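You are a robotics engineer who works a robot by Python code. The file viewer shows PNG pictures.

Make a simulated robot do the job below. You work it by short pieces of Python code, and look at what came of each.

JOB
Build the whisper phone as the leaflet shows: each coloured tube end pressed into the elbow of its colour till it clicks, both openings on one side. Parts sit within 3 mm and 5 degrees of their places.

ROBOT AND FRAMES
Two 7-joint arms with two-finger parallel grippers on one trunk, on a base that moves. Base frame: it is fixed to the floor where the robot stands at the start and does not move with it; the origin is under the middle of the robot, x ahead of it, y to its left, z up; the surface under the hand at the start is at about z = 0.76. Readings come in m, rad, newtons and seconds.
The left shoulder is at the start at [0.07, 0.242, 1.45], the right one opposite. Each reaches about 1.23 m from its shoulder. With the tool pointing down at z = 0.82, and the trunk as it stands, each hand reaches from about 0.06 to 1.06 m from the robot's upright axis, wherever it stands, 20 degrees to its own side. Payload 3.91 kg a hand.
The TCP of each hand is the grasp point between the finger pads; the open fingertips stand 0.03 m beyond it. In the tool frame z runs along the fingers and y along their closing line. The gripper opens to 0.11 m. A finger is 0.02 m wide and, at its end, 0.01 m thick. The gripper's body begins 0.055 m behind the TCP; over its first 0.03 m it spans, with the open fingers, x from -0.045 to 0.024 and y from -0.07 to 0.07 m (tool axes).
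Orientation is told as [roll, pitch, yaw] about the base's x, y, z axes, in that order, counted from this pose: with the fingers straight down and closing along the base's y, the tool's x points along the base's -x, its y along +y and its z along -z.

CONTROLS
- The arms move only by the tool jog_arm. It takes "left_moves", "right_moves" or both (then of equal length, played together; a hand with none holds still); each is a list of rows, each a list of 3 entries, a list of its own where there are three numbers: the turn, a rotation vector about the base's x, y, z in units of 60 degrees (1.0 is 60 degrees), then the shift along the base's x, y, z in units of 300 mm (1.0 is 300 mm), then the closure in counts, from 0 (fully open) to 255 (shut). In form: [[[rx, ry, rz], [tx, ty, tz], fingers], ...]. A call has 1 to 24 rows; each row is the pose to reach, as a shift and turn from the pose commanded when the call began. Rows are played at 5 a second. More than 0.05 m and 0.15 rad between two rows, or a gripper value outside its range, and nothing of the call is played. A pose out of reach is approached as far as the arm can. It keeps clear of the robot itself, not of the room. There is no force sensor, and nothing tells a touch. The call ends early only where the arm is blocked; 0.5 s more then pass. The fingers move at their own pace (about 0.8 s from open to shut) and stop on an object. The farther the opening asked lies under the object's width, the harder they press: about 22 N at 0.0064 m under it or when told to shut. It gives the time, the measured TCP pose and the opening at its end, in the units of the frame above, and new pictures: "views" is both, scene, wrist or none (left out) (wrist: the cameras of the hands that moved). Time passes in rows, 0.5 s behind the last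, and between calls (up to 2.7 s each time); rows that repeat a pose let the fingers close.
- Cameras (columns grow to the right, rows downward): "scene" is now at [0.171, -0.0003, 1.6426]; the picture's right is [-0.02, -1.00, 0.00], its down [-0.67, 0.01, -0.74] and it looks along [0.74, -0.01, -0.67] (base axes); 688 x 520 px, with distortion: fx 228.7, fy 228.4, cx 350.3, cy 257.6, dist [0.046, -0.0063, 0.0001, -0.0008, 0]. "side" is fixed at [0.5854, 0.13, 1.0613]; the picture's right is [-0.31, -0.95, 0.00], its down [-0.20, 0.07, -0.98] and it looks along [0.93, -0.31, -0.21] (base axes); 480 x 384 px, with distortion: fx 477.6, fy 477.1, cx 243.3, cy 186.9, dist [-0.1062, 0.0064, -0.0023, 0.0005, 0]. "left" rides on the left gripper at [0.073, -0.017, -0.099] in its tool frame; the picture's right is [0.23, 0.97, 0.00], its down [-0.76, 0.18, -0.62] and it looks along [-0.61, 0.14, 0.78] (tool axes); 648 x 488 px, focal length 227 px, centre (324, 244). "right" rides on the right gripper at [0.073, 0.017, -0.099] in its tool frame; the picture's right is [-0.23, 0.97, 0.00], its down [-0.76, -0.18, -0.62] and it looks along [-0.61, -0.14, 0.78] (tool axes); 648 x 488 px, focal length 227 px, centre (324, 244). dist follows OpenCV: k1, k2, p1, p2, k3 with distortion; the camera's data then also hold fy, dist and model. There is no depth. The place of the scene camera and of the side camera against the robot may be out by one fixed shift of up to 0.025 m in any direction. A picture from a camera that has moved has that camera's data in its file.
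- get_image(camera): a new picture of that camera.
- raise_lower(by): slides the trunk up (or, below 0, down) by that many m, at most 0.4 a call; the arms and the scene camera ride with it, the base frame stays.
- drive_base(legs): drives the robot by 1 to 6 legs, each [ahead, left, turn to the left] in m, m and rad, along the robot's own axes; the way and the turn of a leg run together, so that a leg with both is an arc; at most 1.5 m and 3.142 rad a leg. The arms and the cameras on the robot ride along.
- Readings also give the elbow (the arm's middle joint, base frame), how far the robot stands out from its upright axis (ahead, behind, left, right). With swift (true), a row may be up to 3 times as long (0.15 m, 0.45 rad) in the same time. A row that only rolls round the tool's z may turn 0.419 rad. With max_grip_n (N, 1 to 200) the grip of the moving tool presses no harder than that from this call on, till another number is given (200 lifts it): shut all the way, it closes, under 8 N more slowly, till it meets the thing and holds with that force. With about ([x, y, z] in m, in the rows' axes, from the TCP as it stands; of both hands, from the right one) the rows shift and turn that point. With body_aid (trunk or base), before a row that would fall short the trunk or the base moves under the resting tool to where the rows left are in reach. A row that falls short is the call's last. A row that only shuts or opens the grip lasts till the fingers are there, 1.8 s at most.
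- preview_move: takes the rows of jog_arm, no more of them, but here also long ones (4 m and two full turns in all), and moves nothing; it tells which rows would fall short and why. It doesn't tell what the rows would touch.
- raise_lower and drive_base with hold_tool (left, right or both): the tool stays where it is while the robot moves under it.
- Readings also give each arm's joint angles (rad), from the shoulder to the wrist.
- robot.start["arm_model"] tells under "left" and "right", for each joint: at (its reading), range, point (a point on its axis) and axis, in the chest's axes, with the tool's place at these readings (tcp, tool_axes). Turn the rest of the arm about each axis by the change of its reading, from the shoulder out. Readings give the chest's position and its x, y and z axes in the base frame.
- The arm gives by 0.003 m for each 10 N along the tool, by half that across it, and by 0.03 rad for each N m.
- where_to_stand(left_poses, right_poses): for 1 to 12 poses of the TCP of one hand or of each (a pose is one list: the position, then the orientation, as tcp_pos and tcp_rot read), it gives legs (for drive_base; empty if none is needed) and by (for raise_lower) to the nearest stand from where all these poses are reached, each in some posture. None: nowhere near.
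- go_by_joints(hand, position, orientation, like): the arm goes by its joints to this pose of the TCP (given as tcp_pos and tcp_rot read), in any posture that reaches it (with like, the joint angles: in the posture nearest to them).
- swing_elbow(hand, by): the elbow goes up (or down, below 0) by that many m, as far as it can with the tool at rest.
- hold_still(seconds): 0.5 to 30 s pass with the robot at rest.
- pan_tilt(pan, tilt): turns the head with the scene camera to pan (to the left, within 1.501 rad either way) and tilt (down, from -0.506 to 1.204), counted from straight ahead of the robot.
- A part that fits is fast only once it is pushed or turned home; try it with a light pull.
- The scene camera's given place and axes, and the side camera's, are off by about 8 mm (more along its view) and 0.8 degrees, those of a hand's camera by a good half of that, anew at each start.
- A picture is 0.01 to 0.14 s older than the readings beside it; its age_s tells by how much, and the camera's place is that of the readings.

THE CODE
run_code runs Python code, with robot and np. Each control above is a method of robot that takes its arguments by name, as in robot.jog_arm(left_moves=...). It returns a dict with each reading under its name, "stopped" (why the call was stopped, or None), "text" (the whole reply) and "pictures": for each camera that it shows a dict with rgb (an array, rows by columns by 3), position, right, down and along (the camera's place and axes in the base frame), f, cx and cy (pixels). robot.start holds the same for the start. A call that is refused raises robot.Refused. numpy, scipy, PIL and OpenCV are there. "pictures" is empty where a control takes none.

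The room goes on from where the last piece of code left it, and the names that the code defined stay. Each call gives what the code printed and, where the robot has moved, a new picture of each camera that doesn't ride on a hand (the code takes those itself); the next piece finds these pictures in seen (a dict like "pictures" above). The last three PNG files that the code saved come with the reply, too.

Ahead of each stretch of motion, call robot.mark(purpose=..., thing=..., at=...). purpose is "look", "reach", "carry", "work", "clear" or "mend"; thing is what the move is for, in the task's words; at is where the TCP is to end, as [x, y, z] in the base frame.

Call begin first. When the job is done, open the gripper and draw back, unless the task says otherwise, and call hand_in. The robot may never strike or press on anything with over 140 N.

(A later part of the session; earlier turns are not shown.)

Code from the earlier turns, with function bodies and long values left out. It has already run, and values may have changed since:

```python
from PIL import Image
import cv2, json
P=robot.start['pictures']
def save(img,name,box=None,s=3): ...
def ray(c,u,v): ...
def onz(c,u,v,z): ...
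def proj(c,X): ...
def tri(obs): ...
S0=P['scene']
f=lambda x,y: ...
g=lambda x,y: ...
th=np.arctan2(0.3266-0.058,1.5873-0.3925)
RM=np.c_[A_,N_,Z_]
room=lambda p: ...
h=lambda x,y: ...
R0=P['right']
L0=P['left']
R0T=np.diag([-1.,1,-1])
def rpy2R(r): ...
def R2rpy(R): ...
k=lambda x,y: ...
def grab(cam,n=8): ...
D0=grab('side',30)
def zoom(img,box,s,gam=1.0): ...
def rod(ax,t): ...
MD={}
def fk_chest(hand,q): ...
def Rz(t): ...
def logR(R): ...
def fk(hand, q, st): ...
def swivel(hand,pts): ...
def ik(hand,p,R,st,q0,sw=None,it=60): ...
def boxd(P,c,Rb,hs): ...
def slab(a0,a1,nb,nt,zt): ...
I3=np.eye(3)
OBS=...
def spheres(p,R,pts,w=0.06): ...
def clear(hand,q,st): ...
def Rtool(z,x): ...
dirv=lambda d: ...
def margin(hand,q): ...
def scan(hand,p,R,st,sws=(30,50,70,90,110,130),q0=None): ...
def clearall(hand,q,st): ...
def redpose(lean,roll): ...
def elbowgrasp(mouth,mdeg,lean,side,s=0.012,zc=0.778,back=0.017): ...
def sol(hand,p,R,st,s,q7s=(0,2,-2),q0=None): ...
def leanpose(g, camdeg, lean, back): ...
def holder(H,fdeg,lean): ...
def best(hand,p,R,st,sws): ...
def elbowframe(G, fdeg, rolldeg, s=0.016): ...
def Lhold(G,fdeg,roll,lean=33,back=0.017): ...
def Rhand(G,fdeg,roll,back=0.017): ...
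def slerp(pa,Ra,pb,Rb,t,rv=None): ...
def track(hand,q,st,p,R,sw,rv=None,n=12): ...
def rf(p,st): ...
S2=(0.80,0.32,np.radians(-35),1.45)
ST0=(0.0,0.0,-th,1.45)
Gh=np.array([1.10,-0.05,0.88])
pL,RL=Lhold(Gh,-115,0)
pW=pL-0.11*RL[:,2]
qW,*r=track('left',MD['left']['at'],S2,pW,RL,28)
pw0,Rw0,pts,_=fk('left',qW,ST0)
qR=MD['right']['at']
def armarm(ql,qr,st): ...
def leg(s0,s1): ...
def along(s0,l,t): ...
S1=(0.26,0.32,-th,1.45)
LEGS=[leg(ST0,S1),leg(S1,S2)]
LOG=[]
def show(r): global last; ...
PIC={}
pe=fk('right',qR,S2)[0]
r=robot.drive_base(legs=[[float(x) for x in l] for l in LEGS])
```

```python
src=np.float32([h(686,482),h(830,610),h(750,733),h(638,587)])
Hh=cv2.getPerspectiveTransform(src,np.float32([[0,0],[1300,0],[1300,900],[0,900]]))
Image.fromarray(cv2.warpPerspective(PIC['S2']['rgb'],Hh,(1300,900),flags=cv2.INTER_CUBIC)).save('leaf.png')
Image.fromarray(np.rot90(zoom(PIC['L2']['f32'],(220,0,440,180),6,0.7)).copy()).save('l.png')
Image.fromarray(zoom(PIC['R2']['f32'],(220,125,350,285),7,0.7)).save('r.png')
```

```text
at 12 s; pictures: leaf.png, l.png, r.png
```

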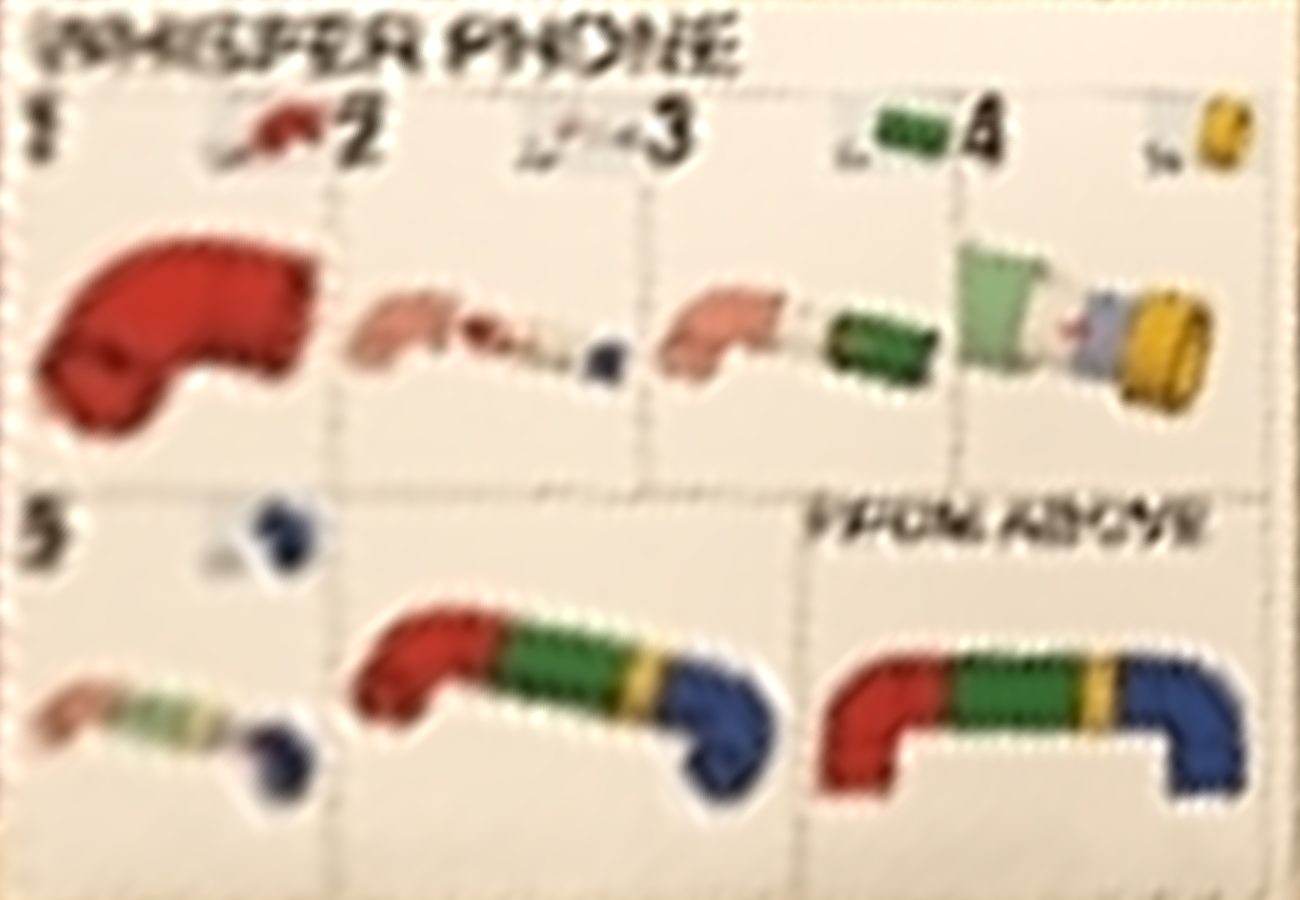

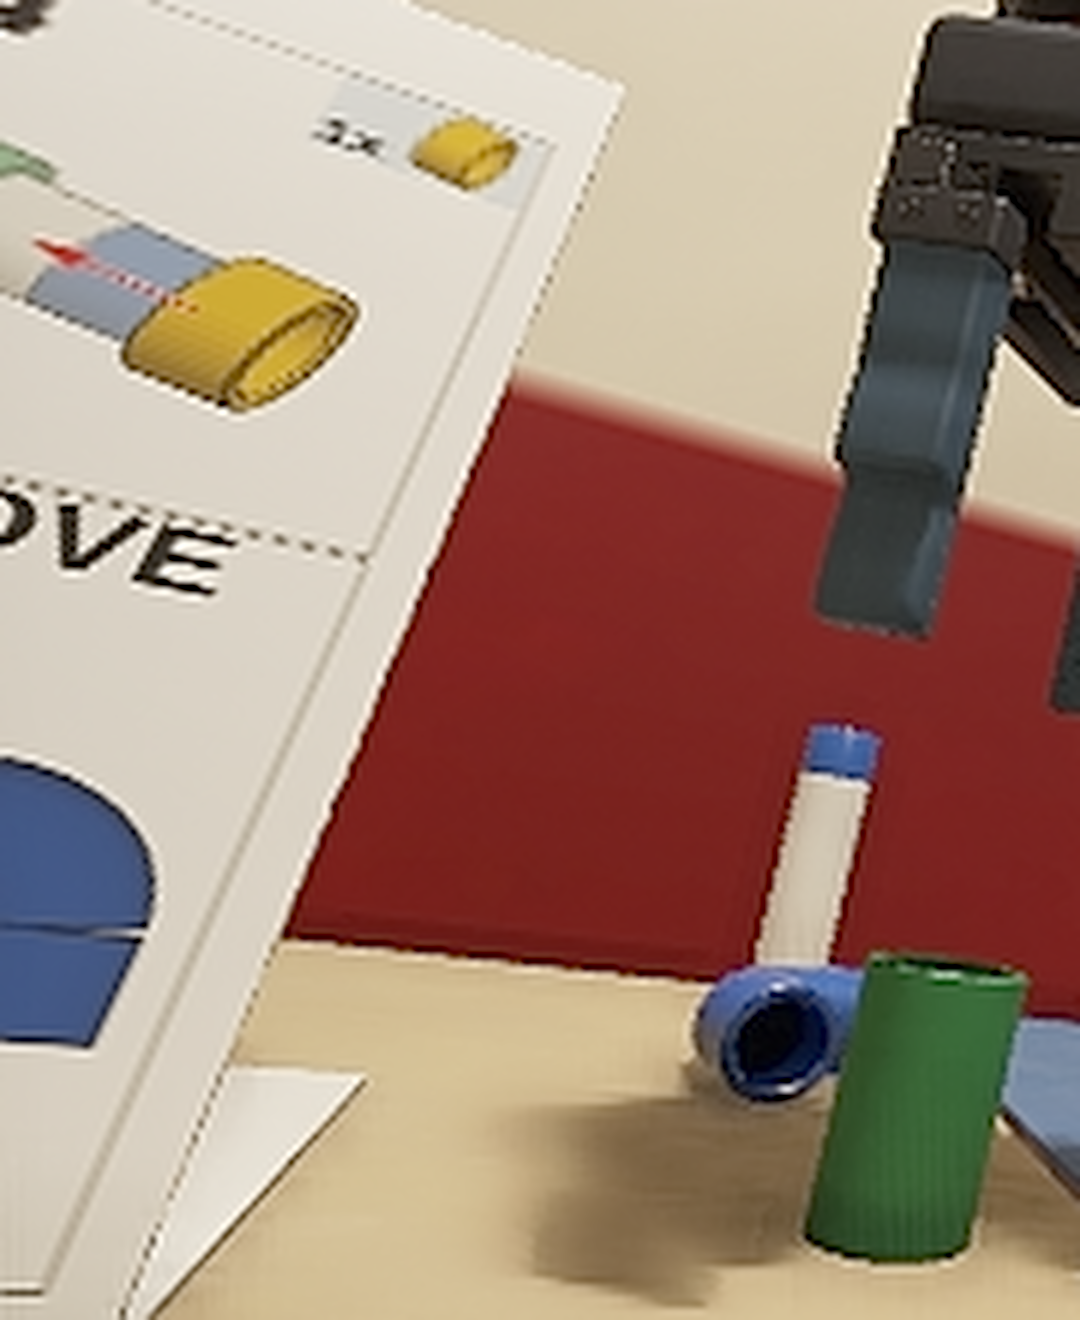

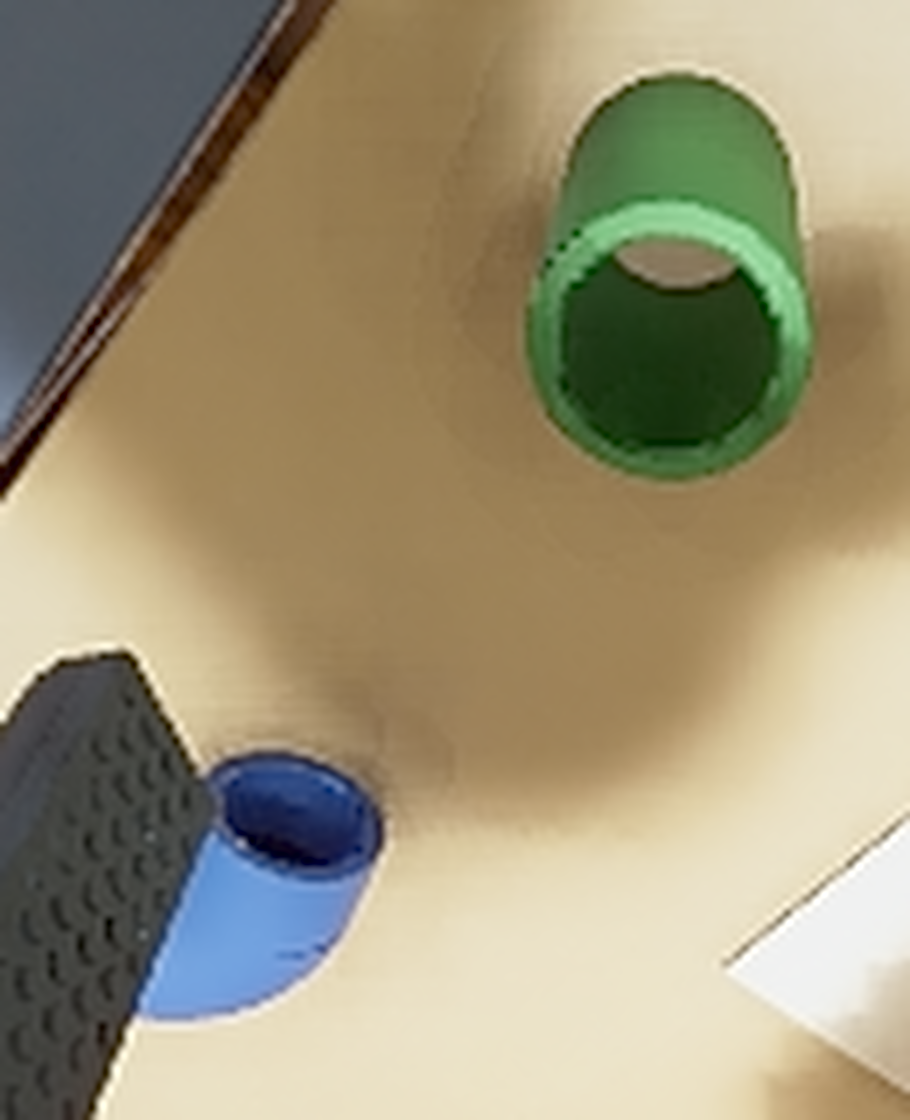

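```python
S2c,L2,R2=PIC['S2'],PIC['L2'],PIC['R2']
def T(n,obs):
    X,res=tri(obs);print(n,room(X),[list(map(float,x)) for x in res]);return X
T('leaf near top',[(S0,*f(298,268)),(D0,*g(467,340)),(S2c,*h(830,610)),(L2,*h(851,208))])
T('leaf near top S only',[(S0,*f(298,268)),(S2c,*h(830,610))])
T('leaf far top',[(S0,*f(231,100)),(D0,*g(241,320)),(S2c,*h(686,482))])
T('leaf near bot',[(S0,*f(177,480)),(D0,*g(165,978)),(S2c,*h(750,733)),(R2,*h(868,349)),(L2,*h(428,37))])
T('plate corner',[(D0,*g(570,888)),(R2,*h(647,526)),(L2,*h(522,121))])
T('plate corner hands',[(R2,*h(647,526)),(L2,*h(522,121))])
T('strut foot',[(D0,*g(485,832)),(R2,*h(735,583))])
T('blend top',[(S0,*f(620,383)),(D0,*g(1355,348)),(S2c,*h(1083,655)),(L2,*h(708,410))])
T('blend bot',[(R2,*h(247,351)),(L2,*h(513,412)),(L0,*h(175,455))])
T('green top',[(R2,*h(631,347)),(L2,*h(559,315))])
T('tube top',[(S2c,*h(944,642)),(L2,*h(637,281)),(L0,*h(27,672))])
T('blue L',[(R2,*h(524,482)),(L2,*h(534,259))])
T('yellow',[(S0,*f(428,338)),(D0,*g(676,707)),(S2c,*h(811,578))])
T('corner',[(S0,*f(421,67)),(D0,*g(560,335)),(S2c,*h(755,431))])
T('table far right',[(S0,*f(427,246)),(D0,*g(600,632)),(S2c,*h(764,514))])
for a in [(315,583),(1171,622),(770,0),(1000,340)]: print('R on table',room(onz(R2,*h(*a),0.76)))
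print(room(last['chest position']),room(last['right_tcp_pos']),room(last['left_tcp_pos']))
def toolpose(r,hand): return np.array(r[hand+'_tcp_pos']),rpy2R(r[hand+'_tcp_rot'])
for hand,c in(('right',R2),('left',L2),('right',R0),('left',L0)):
    p,R=toolpose(last if c in (R2,L2)[:0] or c is R2 or c is L2 else robot.start,hand) if True else 0
    print(hand,np.round(R.T@(c['position']-p),4),np.round(R.T@np.c_[c['right'],c['down'],c['along']],4).T.tolist())
    pts=np.array([[sx*.01,sy*.055,.03] for sy in(-1,1) for sx in(1,-1)])
    print(np.round(proj(c,p+pts@R.T)*2+.5,1).tolist())
```

```text
leaf near top [ 1.177 -0.221  1.024] [[-1.2, -0.0], [2.7, 2.2], [0.1, -1.4], [-0.9, 1.8]]
leaf near top S only [ 1.177 -0.224  1.02 ] [[-0.5, 0.6], [0.6, -1.1]]
leaf far top [ 1.601 -0.22   1.021] [[-1.1, 0.3], [2.9, 0.2], [0.1, -0.5]]
leaf near bot [ 1.176 -0.073  0.767] [[-0.5, -0.3], [1.7, 1.9], [0.3, -2.1], [1.6, -5.0], [-0.2, 2.0]]
plate corner [ 1.18  -0.261  0.767] [[1.3, -0.4], [1.0, -1.0], [0.5, -0.0]]
plate corner hands [ 1.181 -0.265  0.766] [[-0.2, -0.2], [0.2, -0.2]]
strut foot [ 1.285 -0.261  0.761] [[2.4, -1.7], [1.8, -2.0]]
blend top [ 0.916 -0.462  1.027] [[-1.2, -0.3], [7.9, 4.4], [-3.0, -3.1], [0.2, 2.1]]
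blend bot [ 0.921 -0.314  0.769] [[0.4, -1.6], [0.1, -0.5], [-1.2, 0.2]]
green top [ 1.067 -0.15   0.825] [[0.0, 0.0], [0.0, 0.0]]
tube top [ 1.067 -0.439  0.881] [[-1.7, -1.7], [-1.0, 2.7], [-0.7, -0.4]]
blue L [ 1.085 -0.279  0.782] [[0.1, 0.1], [-0.0, 0.1]]
yellow [ 1.369 -0.428  0.777] [[-1.0, -0.0], [3.1, 0.8], [0.0, -0.5]]
corner [ 1.704 -0.506  0.998] [[-0.9, 0.1], [3.5, -0.2], [-0.4, -0.2]]
table far right [ 1.63  -0.503  0.758] [[-1.0, -0.1], [3.8, 0.2], [-0.3, -0.2]]
R on table [ 1.018 -0.515  0.76 ]
R on table [ 1.633 -0.025  0.76 ]
R on table [ 1.03  -0.029  0.76 ]
R on table [ 1.236 -0.023  0.76 ]
[0.791 0.313 1.45 ] [ 1.073 -0.146  0.92 ] [1.073 0.075 0.88 ]
right [ 0.074   0.0181 -0.099 ] [[-0.2281, 0.9737, -0.0019], [-0.7617, -0.1797, -0.6225], [-0.6066, -0.1405, 0.7826]]
[[476.2, 432.8], [501.9, 479.7], [818.2, 359.7], [818.3, 417.5]]
left [ 0.0735 -0.0178 -0.0985] [[0.2274, 0.9738, -0.0008], [-0.7607, 0.1771, -0.6245], [-0.608, 0.1426, 0.7811]]
[[475.9, 357.6], [476.1, 416.0], [820.1, 430.7], [794.4, 477.8]]
right [ 0.0735  0.0165 -0.0975] [[-0.2272, 0.9738, -0.0026], [-0.7609, -0.1792, -0.6236], [-0.6078, -0.1397, 0.7817]]
[[478.2, 432.2], [504.0, 479.6], [825.0, 358.2], [824.4, 416.8]]
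left [ 0.0706 -0.0159 -0.0978] [[0.2281, 0.9736, -0.0002], [-0.7618, 0.1783, -0.6227], [-0.6064, 0.1422, 0.7823]]
[[468.6, 348.4], [469.4, 408.6], [819.3, 424.1], [793.2, 472.6]]
at 12 s; pictures: none, as the robot has not moved
```

```python
OBS['leaf']=slab(1.172,1.605,-0.070,-0.224,1.025);OBS['strut']=slab(1.28,1.5,-0.263,-0.19,0.96);OBS['blend']=slab(0.49,0.922,-0.312,-0.465,1.027)
OBS['wall']=(np.array([1,-1.012,1.]),I3,np.array([3,.5,2]));OBS['table']=(np.array([1.01,-0.267,0.382]),I3,np.array([.62,.242,.382]))
def stand(r):
    c=np.array(r['chest position'])@RM;x=np.array(r['chest axes'][0])@RM;hd=np.arctan2(x[1],x[0])
    o=c-Rz(hd)@np.array([0.006,0.0016,0]);return (o[0],o[1],hd,c[2])
def meas(hand,r=None):
    r=r or last;return np.array(r[hand+'_tcp_pos'])@RM,RM.T@rpy2R(r[hand+'_tcp_rot'])
def qof(hand,r=None): return np.array((r or last)[hand+'_joint angles'])
CMD={h_:meas(h_) for h_ in('left','right')};GRIP={'left':0,'right':0}
def cnt(w): return float(np.clip(round(255*(1-w/0.11)),0,255))
def expR(v): return cv2.Rodrigues(np.array(v,float))[0]
def curve(hand,wps,n=None,vmax=0.042,wmax=0.135,ease=True,blend=0.5):
    # smooth path through near the waypoints (corner-cutting), ending exactly at the last
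    K=[CMD[hand]]+list(wps);Pp=[];Rr=[]
    for (pa,Ra),(pb,Rb) in zip(K[:-1],K[1:]):
        c=max(np.linalg.norm(pb-pa)/vmax,np.linalg.norm(logR(Rb@Ra.T))/wmax,0.05);m=max(2,int(c*20))
        for t in np.arange(m)/m:
            p,R=slerp(pa,Ra,pb,Rb,t);Pp.append(p);Rr.append(R)
    Pp.append(K[-1][0]);Rr.append(K[-1][1]);Pp=np.array(Pp);Rr=np.array(Rr)
    if len(wps)>1 and blend>0:
        w=int(blend*60);N=len(Pp);P2=Pp.copy();R2_=Rr.copy()
        for i in range(N):
            k_=min(w,i,N-1-i);P2[i]=Pp[i-k_:i+k_+1].mean(0);U,_,Vt=np.linalg.svd(Rr[i-k_:i+k_+1].mean(0));R2_[i]=U@Vt
        Pp,Rr=P2,R2_
    c=np.r_[0,np.cumsum([max(np.linalg.norm(Pp[i+1]-Pp[i])/vmax,np.linalg.norm(logR(Rr[i+1]@Rr[i].T))/wmax)+1e-9 for i in range(len(Pp)-1)])]
    N=n or int(np.ceil(c[-1]+(1.5 if ease else 0)))
    v=np.ones(N)
    if ease and N>=4: v[0]=v[-1]=0.45;v[1]=v[-2]=0.85
    s=np.cumsum(v)/v.sum()*c[-1];out=[]
    for x in s:
        i=min(np.searchsorted(c,x),len(c)-1);i=max(i,1);out.append(slerp(Pp[i-1],Rr[i-1],Pp[i],Rr[i],min(1,(x-c[i-1])/(c[i]-c[i-1]))))
    return out
def rows(hand,poses,grip=None):
    p0,R0_=CMD[hand];g=GRIP[hand] if grip is None else grip
    if np.isscalar(g): g=[g]*len(poses)
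    return [[[float(x) for x in RM@logR(R@R0_.T)/(np.pi/3)],[float(x) for x in RM@(p-p0)/0.3],float(gg)] for (p,R),gg in zip(poses,g)]
def brief(r):
    global last
    last=r;LOG.append({k:v for k,v in r.items() if k!='pictures'});st=stand(r)
    print('t',r['clock'],'stopped:',r['stopped'],'stand',np.round(st,3))
    for hd in('left','right'):
        p,R=meas(hd);q=qof(hd)
        print(' ',hd,np.round(p,4),'err',np.round((p-CMD[hd][0])*1e3,1),np.round(np.degrees(logR(R@CMD[hd][1].T)),2),'w',r[hd+'_width'],'q',q,'sw',round(np.degrees(swivel(hd,fk(hd,q,st)[2]))),'clr',np.round(clear(hd,q,st)[0],3),clear(hd,q,st)[1])
    extra=[l for l in r['text'].split('\n') if l.split(':')[0] not in robot.start]
    if extra: print(extra)
def play(left=None,right=None,gl=None,gr=None,**kw):
    a={}
    if left is not None: a['left_moves']=rows('left',left,gl)
    if right is not None: a['right_moves']=rows('right',right,gr)
    r=robot.jog_arm(**a,**kw)
    for hd,ps in(('left',left),('right',right)):
        if ps is not None:
            GRIP[hd]=a[hd+'_moves'][-1][2];CMD[hd]=ps[-1] if r['stopped'] is None else meas(hd,r)
    brief(r);return r
def sim(hand,poses,sw=None,q=None):
    st=stand(last);q=qof(hand) if q is None else q;s0=swivel(hand,fk(hand,q,st)[2]);worst=(9,'');mg=9;aa=9
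    oth='left' if hand=='right' else 'right'
    for i,(p,R) in enumerate(poses):
        s=None if sw is None else s0+(np.radians(sw)-s0)*(i+1)/len(poses)
        q,e=ik(hand,p,R,st,q,s);worst=min(worst,clear(hand,q,st));mg=min(mg,margin(hand,q) if e<2e-3 else -e)
        aa=min(aa,armarm(q,qof(oth),st) if hand=='left' else armarm(qof(oth),q,st))
    print('sim',len(poses),'rows; clr',round(worst[0],3),worst[1],'margin',round(mg,2),'arm-arm',aa,'sw',round(np.degrees(swivel(hand,fk(hand,q,st)[2]))),np.round(q,2));return q
def mark(purpose,thing,p): robot.mark(purpose=purpose,thing=thing,at=[float(x) for x in RM@p])
path=curve('right',[leanpose((1.05,-0.27,0.94),160,0,0),leanpose((1.14,-0.36,0.95),185,0,0)])
sim('right',path);sim('right',path,60)
print(robot.preview_move(right_moves=rows('right',path,cnt(0.062)))['text'])
mark('reach','red elbow',np.array([1.47,-0.30,0.80]))
play(right=path,gr=cnt(0.062))
PIC['R3']=grab('right',6);save(PIC['R3']['rgb'],'r.png',s=2)
```

```text
sim 8 rows; clr 0.045 leaf margin 0.0 arm-arm 0.238 sw 38 [ 0.24  0.55 -0.26  1.84  0.63 -1.9  -0.3 ]
sim 8 rows; clr 0.045 leaf margin 0.02 arm-arm 0.238 sw 60 [ 0.4   0.81 -0.61  1.84  0.89 -1.68 -0.07]
every row is in reach
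t 14.6 stopped: None stand [ 0.785  0.312 -0.597  1.45 ]
  left [1.0707 0.0743 0.8796] err [-2.  -1.2 -0.1] [ 0.07 -0.1   0.  ] w 0.1099 q [-0.136  0.639 -1.061  2.039 -1.866 -0.354  0.487] sw 29 clr 0.163 table
  right [ 1.1385 -0.3589  0.9508] err [-1.5  1.1  0.8] [ 0.22  0.08 -0.19] w 0.0615 q [ 0.302  0.707 -0.424  1.868  0.785 -1.799 -0.154] sw 50 clr 0.062 leaf
["right joints allow a turn about the tool's z of: [3.491, -3.142]"]
at 15 s; pictures: scene, side, r.png
```

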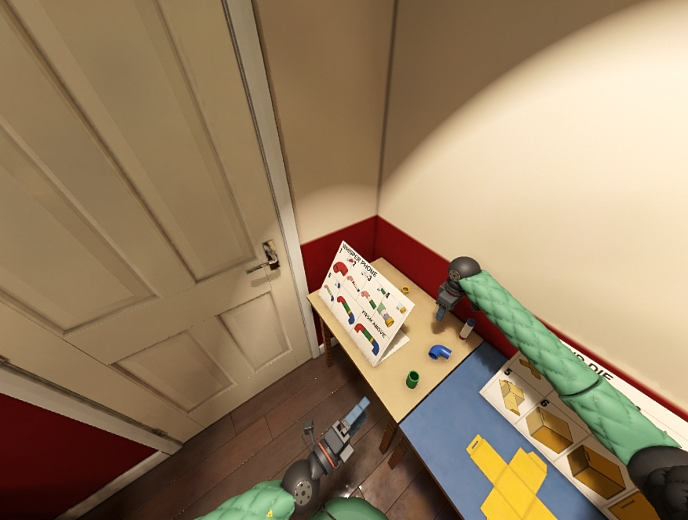

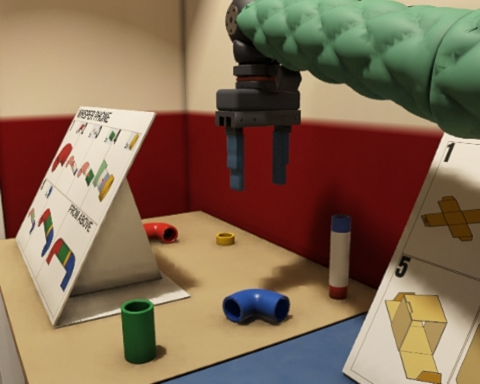

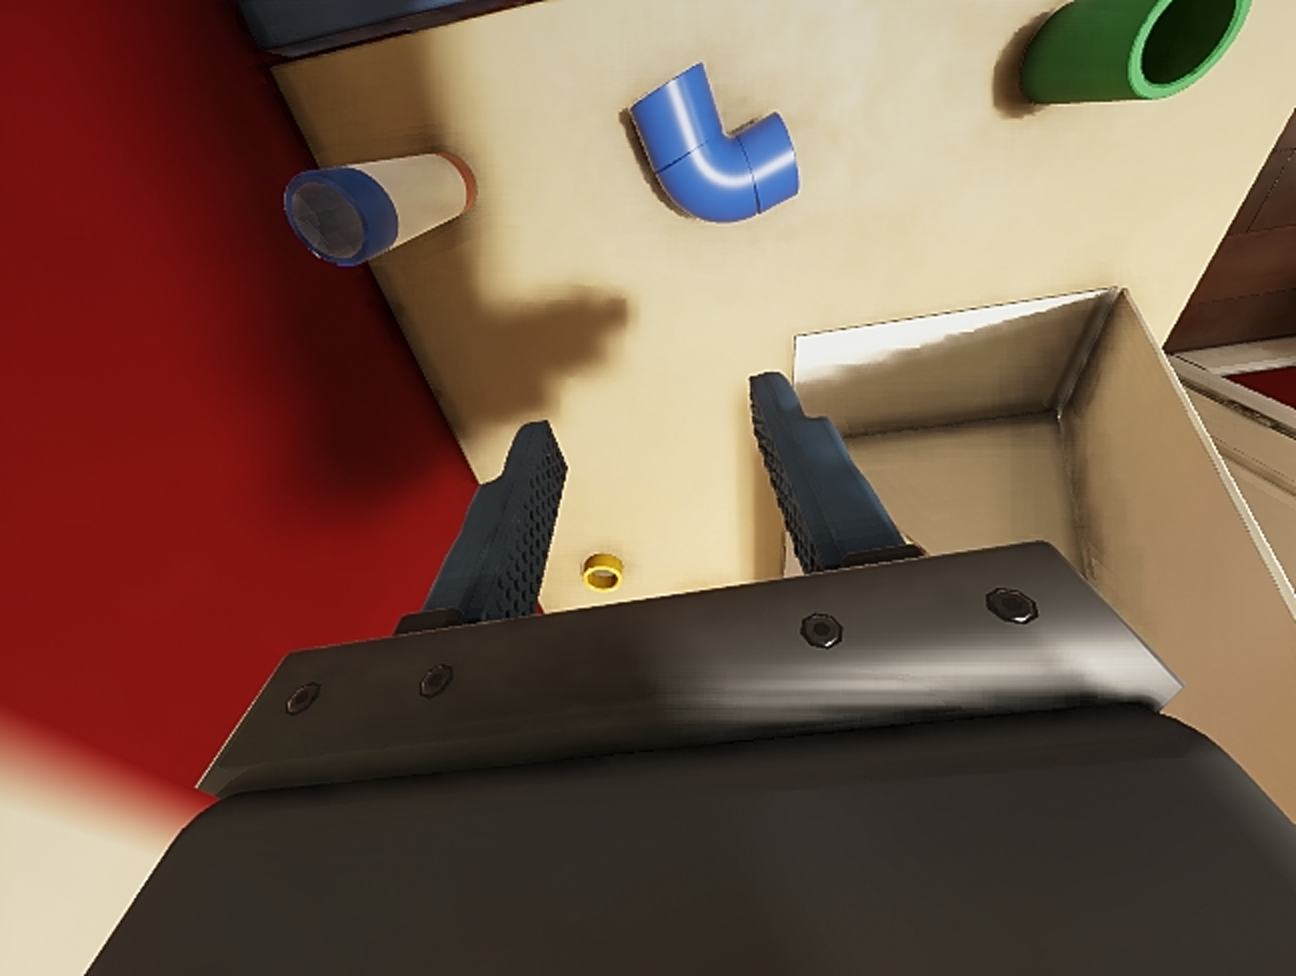

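```python
def rcam(c):
    d=dict(c)
    for k_ in('position','right','down','along'): d[k_]=np.array(c[k_],float)@RM
    return d
def ortho(c,O,U,V,ext,res=1e-4,gam=0.8,grid=0.01):
    # c in room frame; picture's right=U, up=V
    n=int(2*ext/res);t=(np.arange(n)+.5)*res-ext
    X=np.array(O)+t[None,:,None]*np.array(U)-t[:,None,None]*np.array(V)
    uv=proj(c,X.reshape(-1,3)).reshape(n,n,2).astype(np.float32)
    im=cv2.remap(c.get('f32',c['rgb']).astype(np.float32),uv[...,0],uv[...,1],cv2.INTER_CUBIC)
    im=(255*np.clip(im/255,0,1)**gam).astype(np.uint8)
    if grid:
        for x in np.arange(-np.floor(ext/grid),np.floor(ext/grid)+1)*grid:
            i=int((x+ext)/res)
            if 0<=i<n:
                col=(0,255,255) if abs(x)<1e-9 else (90,90,90)
                im[i,::4]=col;im[::4,i]=col
    return im
EX,EY=np.eye(3)[0],np.eye(3)[1]
R3=rcam(PIC['R3']);print(R3['position'])
Image.fromarray(ortho(R3,(1.08,-0.31,0.782),EX,EY,0.055)).save('o.png')
PIC['D3']=grab('side',8)
save(PIC['D3']['rgb'],'d.png',(190,0,340,200),s=6)
```

```text
[ 1.06358085 -0.34795146  1.0499    ]
at 15 s; pictures: o.png, d.png
```

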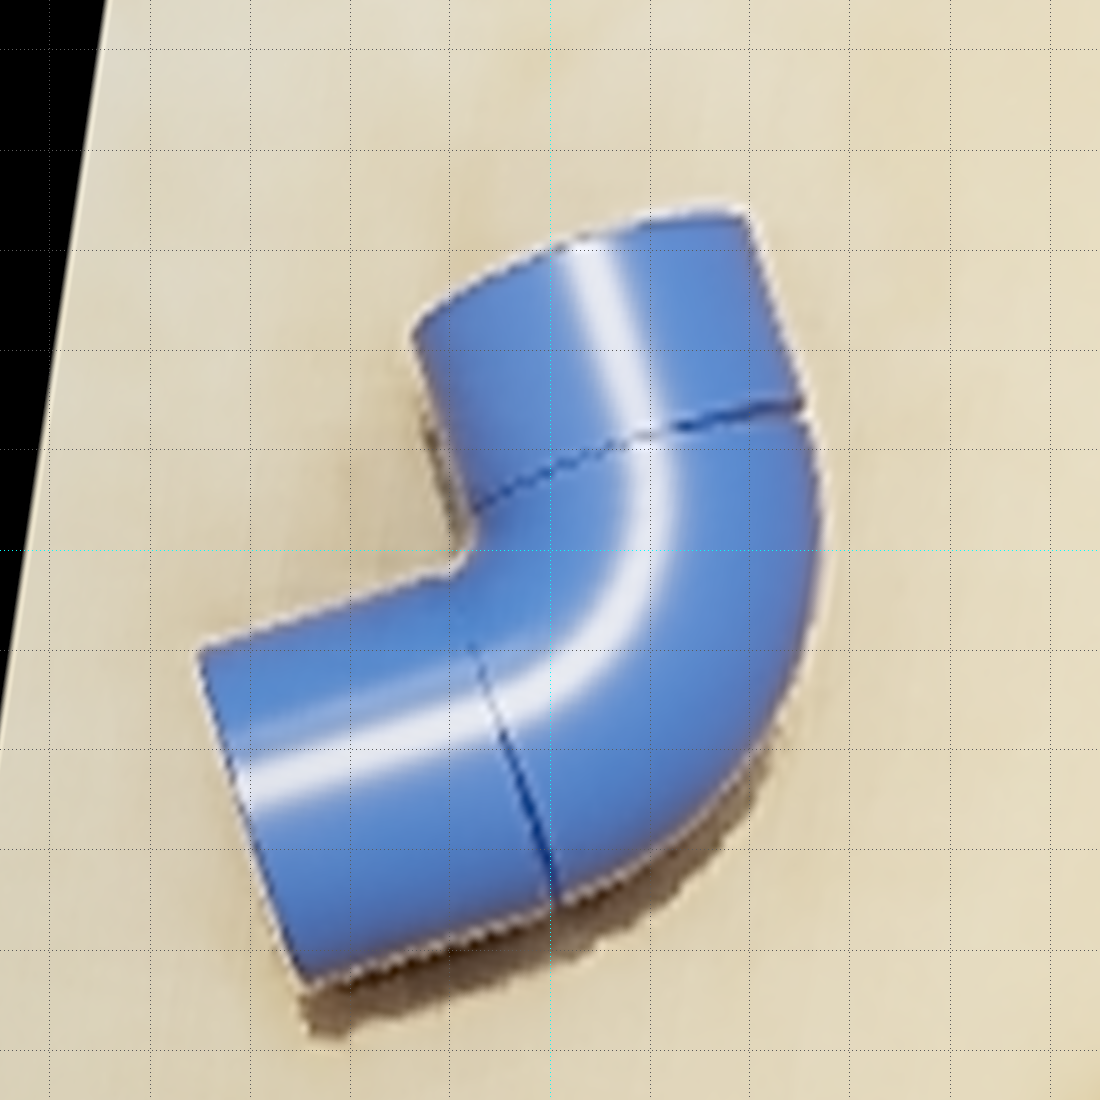

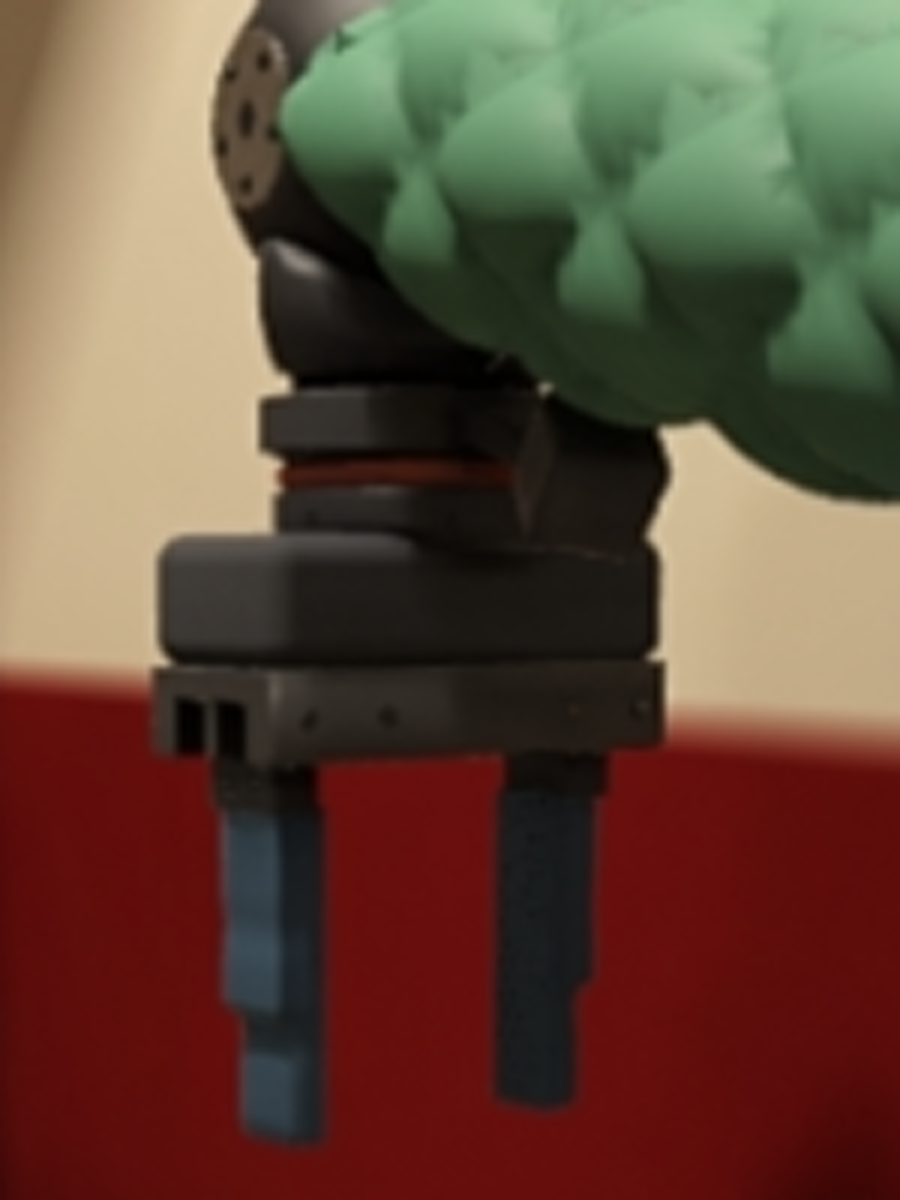

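```python
def jplan(hand,pose,sw,q0=None):
    st=stand(last);qa=qof(hand);q,*r=track(hand,qa if q0 is None else q0,st,*pose,sw)
    W=[];oth='left' if hand=='right' else 'right'
    for t in np.linspace(0,1,9):
        qq=qa+(q-qa)*t;c=clear(hand,qq,st);aa=armarm(qq,qof(oth),st) if hand=='left' else armarm(qof(oth),qq,st)
        W.append((np.round(fk(hand,qq,st)[0],3).tolist(),round(float(c[0]),3),c[1],aa))
    print(np.round(q,2),r);print(*W,sep='\n');return q
def gojoint(hand,pose,q):
    p,R=pose
    r=robot.go_by_joints(hand=hand,position=[float(x) for x in RM@p],orientation=[float(x) for x in R2rpy(RM@R)],like=[float(x) for x in q])
    CMD[hand]=(p,R) if r['stopped'] is None else meas(hand,r);brief(r);return r
W1=leanpose((1.39,-0.35,0.885),245,5,0)
q1=jplan('right',W1,85)
st=stand(last)
for ln in (0,6,10,14):
    for sw in (70,80,90):
        q=sol('right',*leanpose((1.465,-.30,.782),-85,ln,0.016),st,sw,q0=q1);print(ln,sw,None if q is None else (np.round(q,2),clearall('right',q,st)))
```

```text
[ 1.08  0.57 -1.48  1.24  1.31 -1.23 -1.06] [0.26, (0.053, 'wall')]
([1.137, -0.358, 0.961], 0.062, 'leaf', 0.345)
([1.184, -0.337, 0.943], 0.038, 'leaf', 0.345)
([1.226, -0.319, 0.927], 0.024, 'leaf', 0.345)
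([1.264, -0.304, 0.913], 0.018, 'leaf', 0.345)
([1.296, -0.296, 0.901], 0.02, 'leaf', 0.345)
([1.325, -0.295, 0.891], 0.027, 'leaf', 0.345)
([1.349, -0.303, 0.884], 0.039, 'leaf', 0.345)
([1.371, -0.321, 0.882], 0.057, 'leaf', 0.345)
([1.39, -0.35, 0.885], 0.053, 'wall', 0.345)
0 70 (array([ 0.94,  0.3 , -1.28,  0.92,  1.04, -1.28, -1.65]), {'leaf': 0.016, 'strut': 0.025, 'blend': 0.164, 'wall': 0.104, 'far': 0.156, 'handle': 0.302, 'table': 0.084})
0 80 (array([ 1.01,  0.32, -1.46,  0.92,  1.18, -1.21, -1.61]), {'leaf': 0.022, 'strut': 0.025, 'blend': 0.172, 'wall': 0.104, 'far': 0.156, 'handle': 0.302, 'table': 0.084})
0 90 (array([ 1.09,  0.32, -1.64,  0.92,  1.32, -1.13, -1.58]), {'leaf': 0.025, 'strut': 0.025, 'blend': 0.19, 'wall': 0.104, 'far': 0.156, 'handle': 0.302, 'table': 0.084})
6 70 (array([ 0.94,  0.29, -1.27,  0.87,  1.15, -1.28, -1.73]), {'leaf': 0.029, 'strut': 0.036, 'blend': 0.168, 'wall': 0.092, 'far': 0.155, 'handle': 0.311, 'table': 0.085})
6 80 (array([ 1.02,  0.31, -1.45,  0.87,  1.3 , -1.21, -1.7 ]), {'leaf': 0.037, 'strut': 0.036, 'blend': 0.176, 'wall': 0.092, 'far': 0.155, 'handle': 0.311, 'table': 0.085})
6 90 (array([ 1.09,  0.31, -1.63,  0.87,  1.45, -1.14, -1.68]), {'leaf': 0.041, 'strut': 0.036, 'blend': 0.193, 'wall': 0.092, 'far': 0.155, 'handle': 0.311, 'table': 0.085})
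10 70 (array([ 0.95,  0.28, -1.26,  0.82,  1.23, -1.29, -1.78]), {'leaf': 0.036, 'strut': 0.042, 'blend': 0.173, 'wall': 0.085, 'far': 0.155, 'handle': 0.317, 'table': 0.084})
10 80 (array([ 1.02,  0.3 , -1.44,  0.82,  1.39, -1.22, -1.76]), {'leaf': 0.045, 'strut': 0.042, 'blend': 0.18, 'wall': 0.085, 'far': 0.155, 'handle': 0.317, 'table': 0.084})
10 90 (array([ 1.09,  0.3 , -1.62,  0.82,  1.54, -1.15, -1.75]), {'leaf': 0.05, 'strut': 0.042, 'blend': 0.195, 'wall': 0.085, 'far': 0.155, 'handle': 0.317, 'table': 0.084})
14 70 (array([ 0.96,  0.27, -1.25,  0.77,  1.31, -1.3 , -1.84]), {'leaf': 0.041, 'strut': 0.048, 'blend': 0.179, 'wall': 0.078, 'far': 0.154, 'handle': 0.324, 'table': 0.083})
14 80 (array([ 1.02,  0.29, -1.43,  0.77,  1.47, -1.24, -1.83]), {'leaf': 0.051, 'strut': 0.048, 'blend': 0.185, 'wall': 0.078, 'far': 0.154, 'handle': 0.324, 'table': 0.083})
14 90 (array([ 1.09,  0.29, -1.62,  0.77,  1.63, -1.17, -1.82]), {'leaf': 0.057, 'strut': 0.048, 'blend': 0.199, 'wall': 0.078, 'far': 0.154, 'handle': 0.324, 'table': 0.083})
at 15 s; pictures: none, as the robot has not moved
```

```python
W1=leanpose((1.37,-0.365,0.90),235,4,0)
path=curve('right',[W1])
for sw in (None,45,55,65): qq=sim('right',path,sw)
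qq=sim('right',path,55)
W2=leanpose((1.462,-0.315,0.845),275,9,0)
q2,*r=track('right',qq,st,*W2,88);print(q2,r)
for t in np.linspace(0,1,7):
    q=qq+(q2-qq)*t;print(np.round(fk('right',q,st)[0],3),clear('right',q,st))
```

```text
sim 8 rows; clr 0.048 wall margin 0.23 arm-arm 0.345 sw 49 [ 0.7   0.45 -0.75  1.3   0.82 -1.59 -1.07]
sim 8 rows; clr 0.048 wall margin 0.22 arm-arm 0.345 sw 45 [ 0.67  0.43 -0.68  1.3   0.76 -1.62 -1.1 ]
sim 8 rows; clr 0.048 wall margin 0.24 arm-arm 0.345 sw 55 [ 0.75  0.5  -0.86  1.3   0.9  -1.54 -1.02]
sim 8 rows; clr 0.048 wall margin 0.25 arm-arm 0.345 sw 65 [ 0.84  0.56 -1.05  1.3   1.03 -1.45 -0.96]
sim 8 rows; clr 0.048 wall margin 0.24 arm-arm 0.345 sw 55 [ 0.75  0.5  -0.86  1.3   0.9  -1.54 -1.02]
[ 1.11590253  0.36253154 -1.57778403  0.93204403  1.48751047 -1.20726312
 -1.69686798] [0.5, (0.048, 'wall')]
[ 1.37  -0.365  0.9  ] (np.float64(0.047628514362127145), 'wall')
[ 1.393 -0.338  0.884] (np.float64(0.0643616589281977), 'wall')
[ 1.412 -0.317  0.871] (np.float64(0.06545768913587552), 'leaf')
[ 1.427 -0.304  0.859] (np.float64(0.059278606569362555), 'strut')
[ 1.44  -0.299  0.851] (np.float64(0.056372743529637045), 'strut')
[ 1.451 -0.303  0.846] (np.float64(0.06083527418197096), 'strut')
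[ 1.462 -0.315  0.845] (np.float64(0.06826087903149447), 'strut')
at 15 s; pictures: none, as the robot has not moved
```

```python
print(robot.preview_move(right_moves=rows('right',path))['text'])
play(right=path)
PIC['R4']=grab('right',6);save(PIC['R4']['rgb'],'r.png',s=2)
R4=rcam(PIC['R4']);print(R4['position'])
Image.fromarray(ortho(R4,(1.45,-0.32,0.782),EX,EY,0.055)).save('o.png')
```

```text
every row is in reach
t 17.3 stopped: None stand [ 0.787  0.312 -0.597  1.449]
  left [1.0711 0.0741 0.8805] err [-1.5 -1.4  0.8] [0. 0. 0.] w 0.1099 q [-0.138  0.641 -1.061  2.04  -1.868 -0.356  0.485] sw 29 clr 0.163 table
  right [ 1.3694 -0.3654  0.9022] err [-0.6 -0.4  2.2] [ 0.09  0.21 -0.04] w 0.0615 q [ 0.7    0.471 -0.745  1.332  0.826 -1.606 -1.052] sw 49 clr 0.047 wall
["right joints allow a turn about the tool's z of: [4.712, -2.094]"]
[ 1.30845989 -0.41991391  0.9948    ]
at 17 s; pictures: scene, side, r.png, o.png
```

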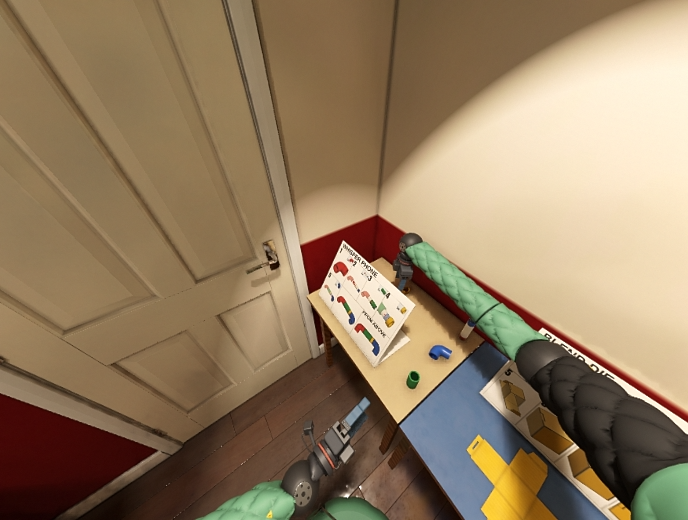

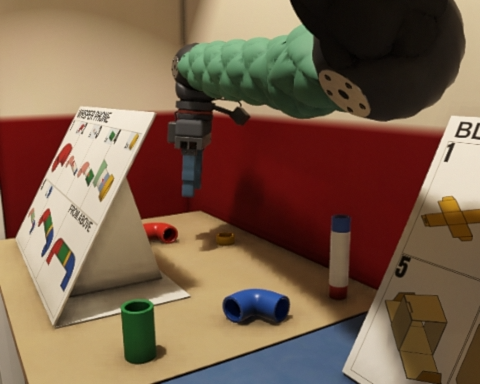

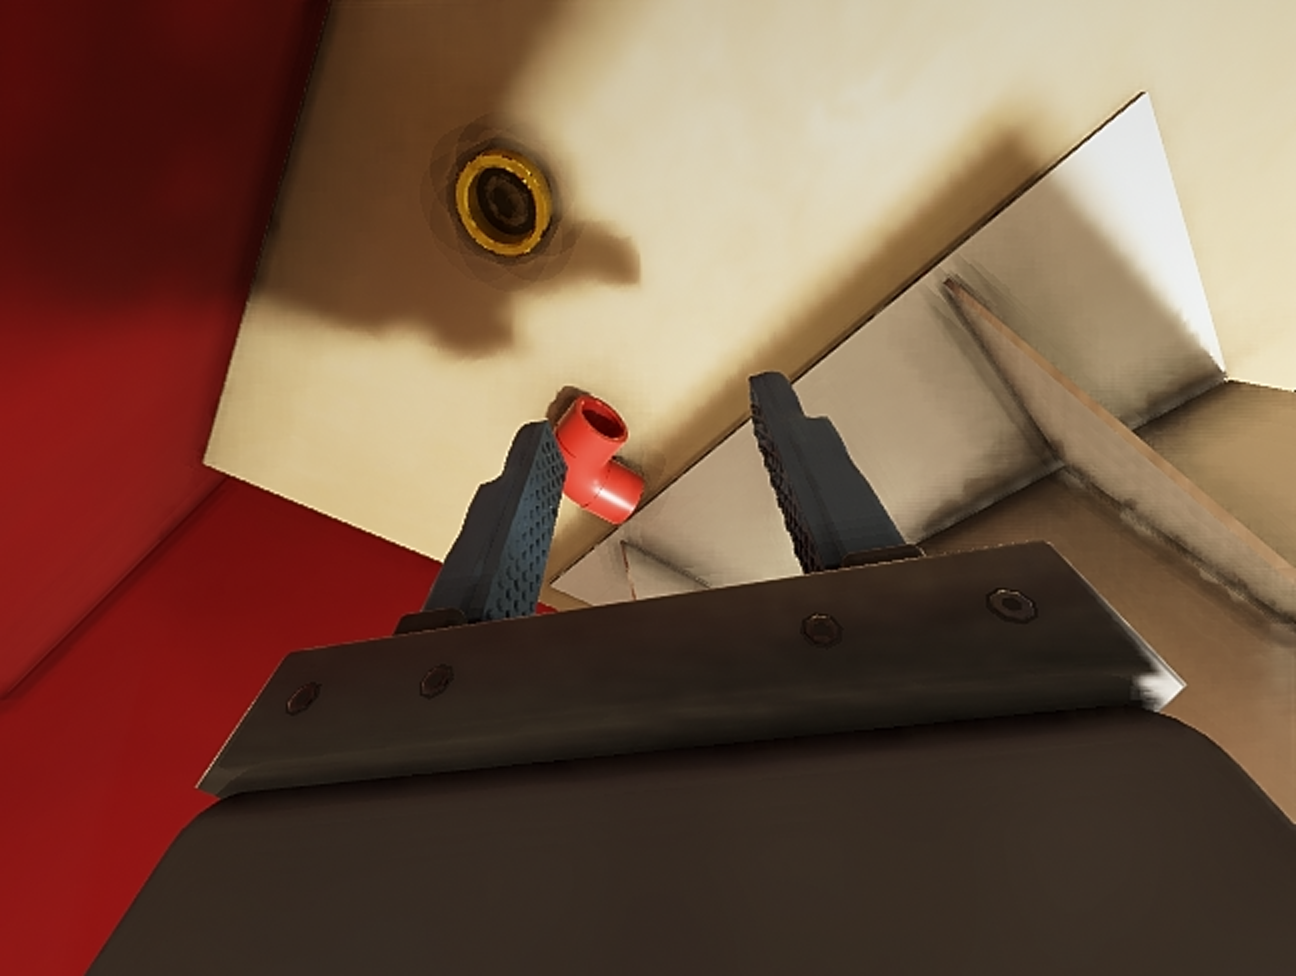

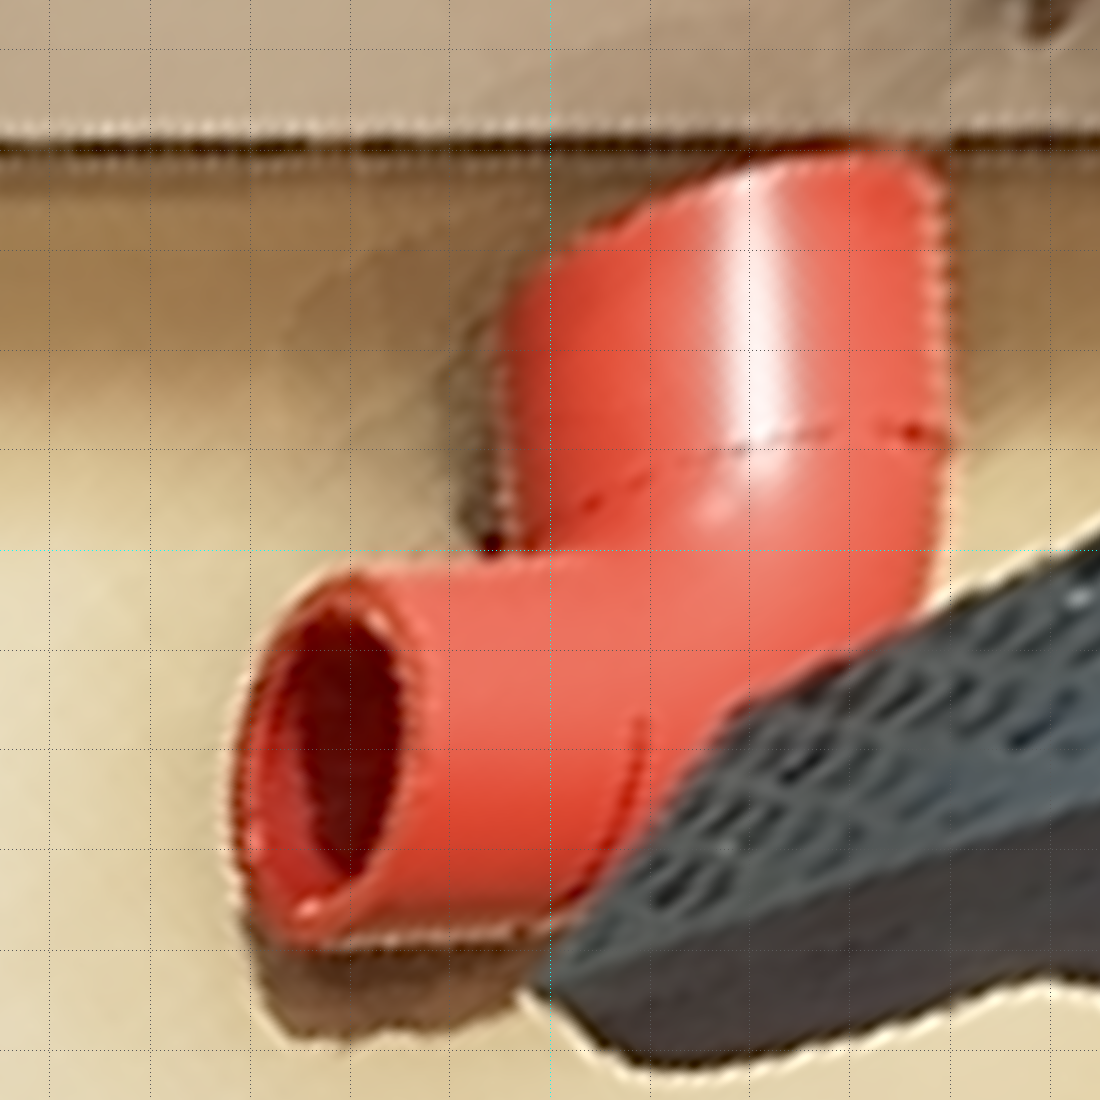

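```python
OBS['strut']=slab(1.283,1.29,-0.263,-0.19,0.96);OBS['strut2']=slab(1.49,1.50,-0.263,-0.19,0.96)
W2=leanpose((1.467,-0.304,0.782),272,8,0.075)
q2=jplan('right',W2,88)
```

```text
[ 1.13  0.37 -1.58  0.97  1.47 -1.21 -1.62] [0.44, (0.048, 'wall')]
([1.369, -0.366, 0.914], 0.047, 'wall', 0.345)
([1.391, -0.341, 0.903], 0.063, 'wall', 0.345)
([1.41, -0.321, 0.893], 0.055, 'leaf', 0.345)
([1.424, -0.305, 0.883], 0.049, 'leaf', 0.345)
([1.436, -0.294, 0.874], 0.045, 'leaf', 0.345)
([1.446, -0.29, 0.866], 0.045, 'leaf', 0.345)
([1.454, -0.292, 0.86], 0.048, 'leaf', 0.345)
([1.461, -0.3, 0.857], 0.056, 'leaf', 0.345)
([1.467, -0.314, 0.856], 0.068, 'leaf', 0.345)
at 17 s; pictures: none, as the robot has not moved
```

```python
gojoint('right',W2,q2)
PIC['R5']=grab('right',6);save(PIC['R5']['rgb'],'r.png',s=2)
R5=rcam(PIC['R5']);print(R5['position'])
Image.fromarray(ortho(R5,(1.45,-0.32,0.782),EX,EY,0.055)).save('o.png')
```

```text
t 19.6 stopped: None stand [ 0.789  0.312 -0.598  1.452]
  left [1.0712 0.0745 0.8806] err [-1.5 -1.   0.9] [0. 0. 0.] w 0.1099 q [-0.136  0.641 -1.066  2.039 -1.873 -0.361  0.49 ] sw 29 clr 0.164 table
  right [ 1.4678 -0.3138  0.8554] err [ 0.5  0.6 -0.9] [ 0.14 -0.11  0.28] w 0.0615 q [ 1.131  0.391 -1.566  0.998  1.454 -1.211 -1.602] sw 87 clr 0.064 leaf
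[ 1.45429769 -0.39991402  0.944     ]
at 20 s; pictures: scene, side, r.png, o.png
```

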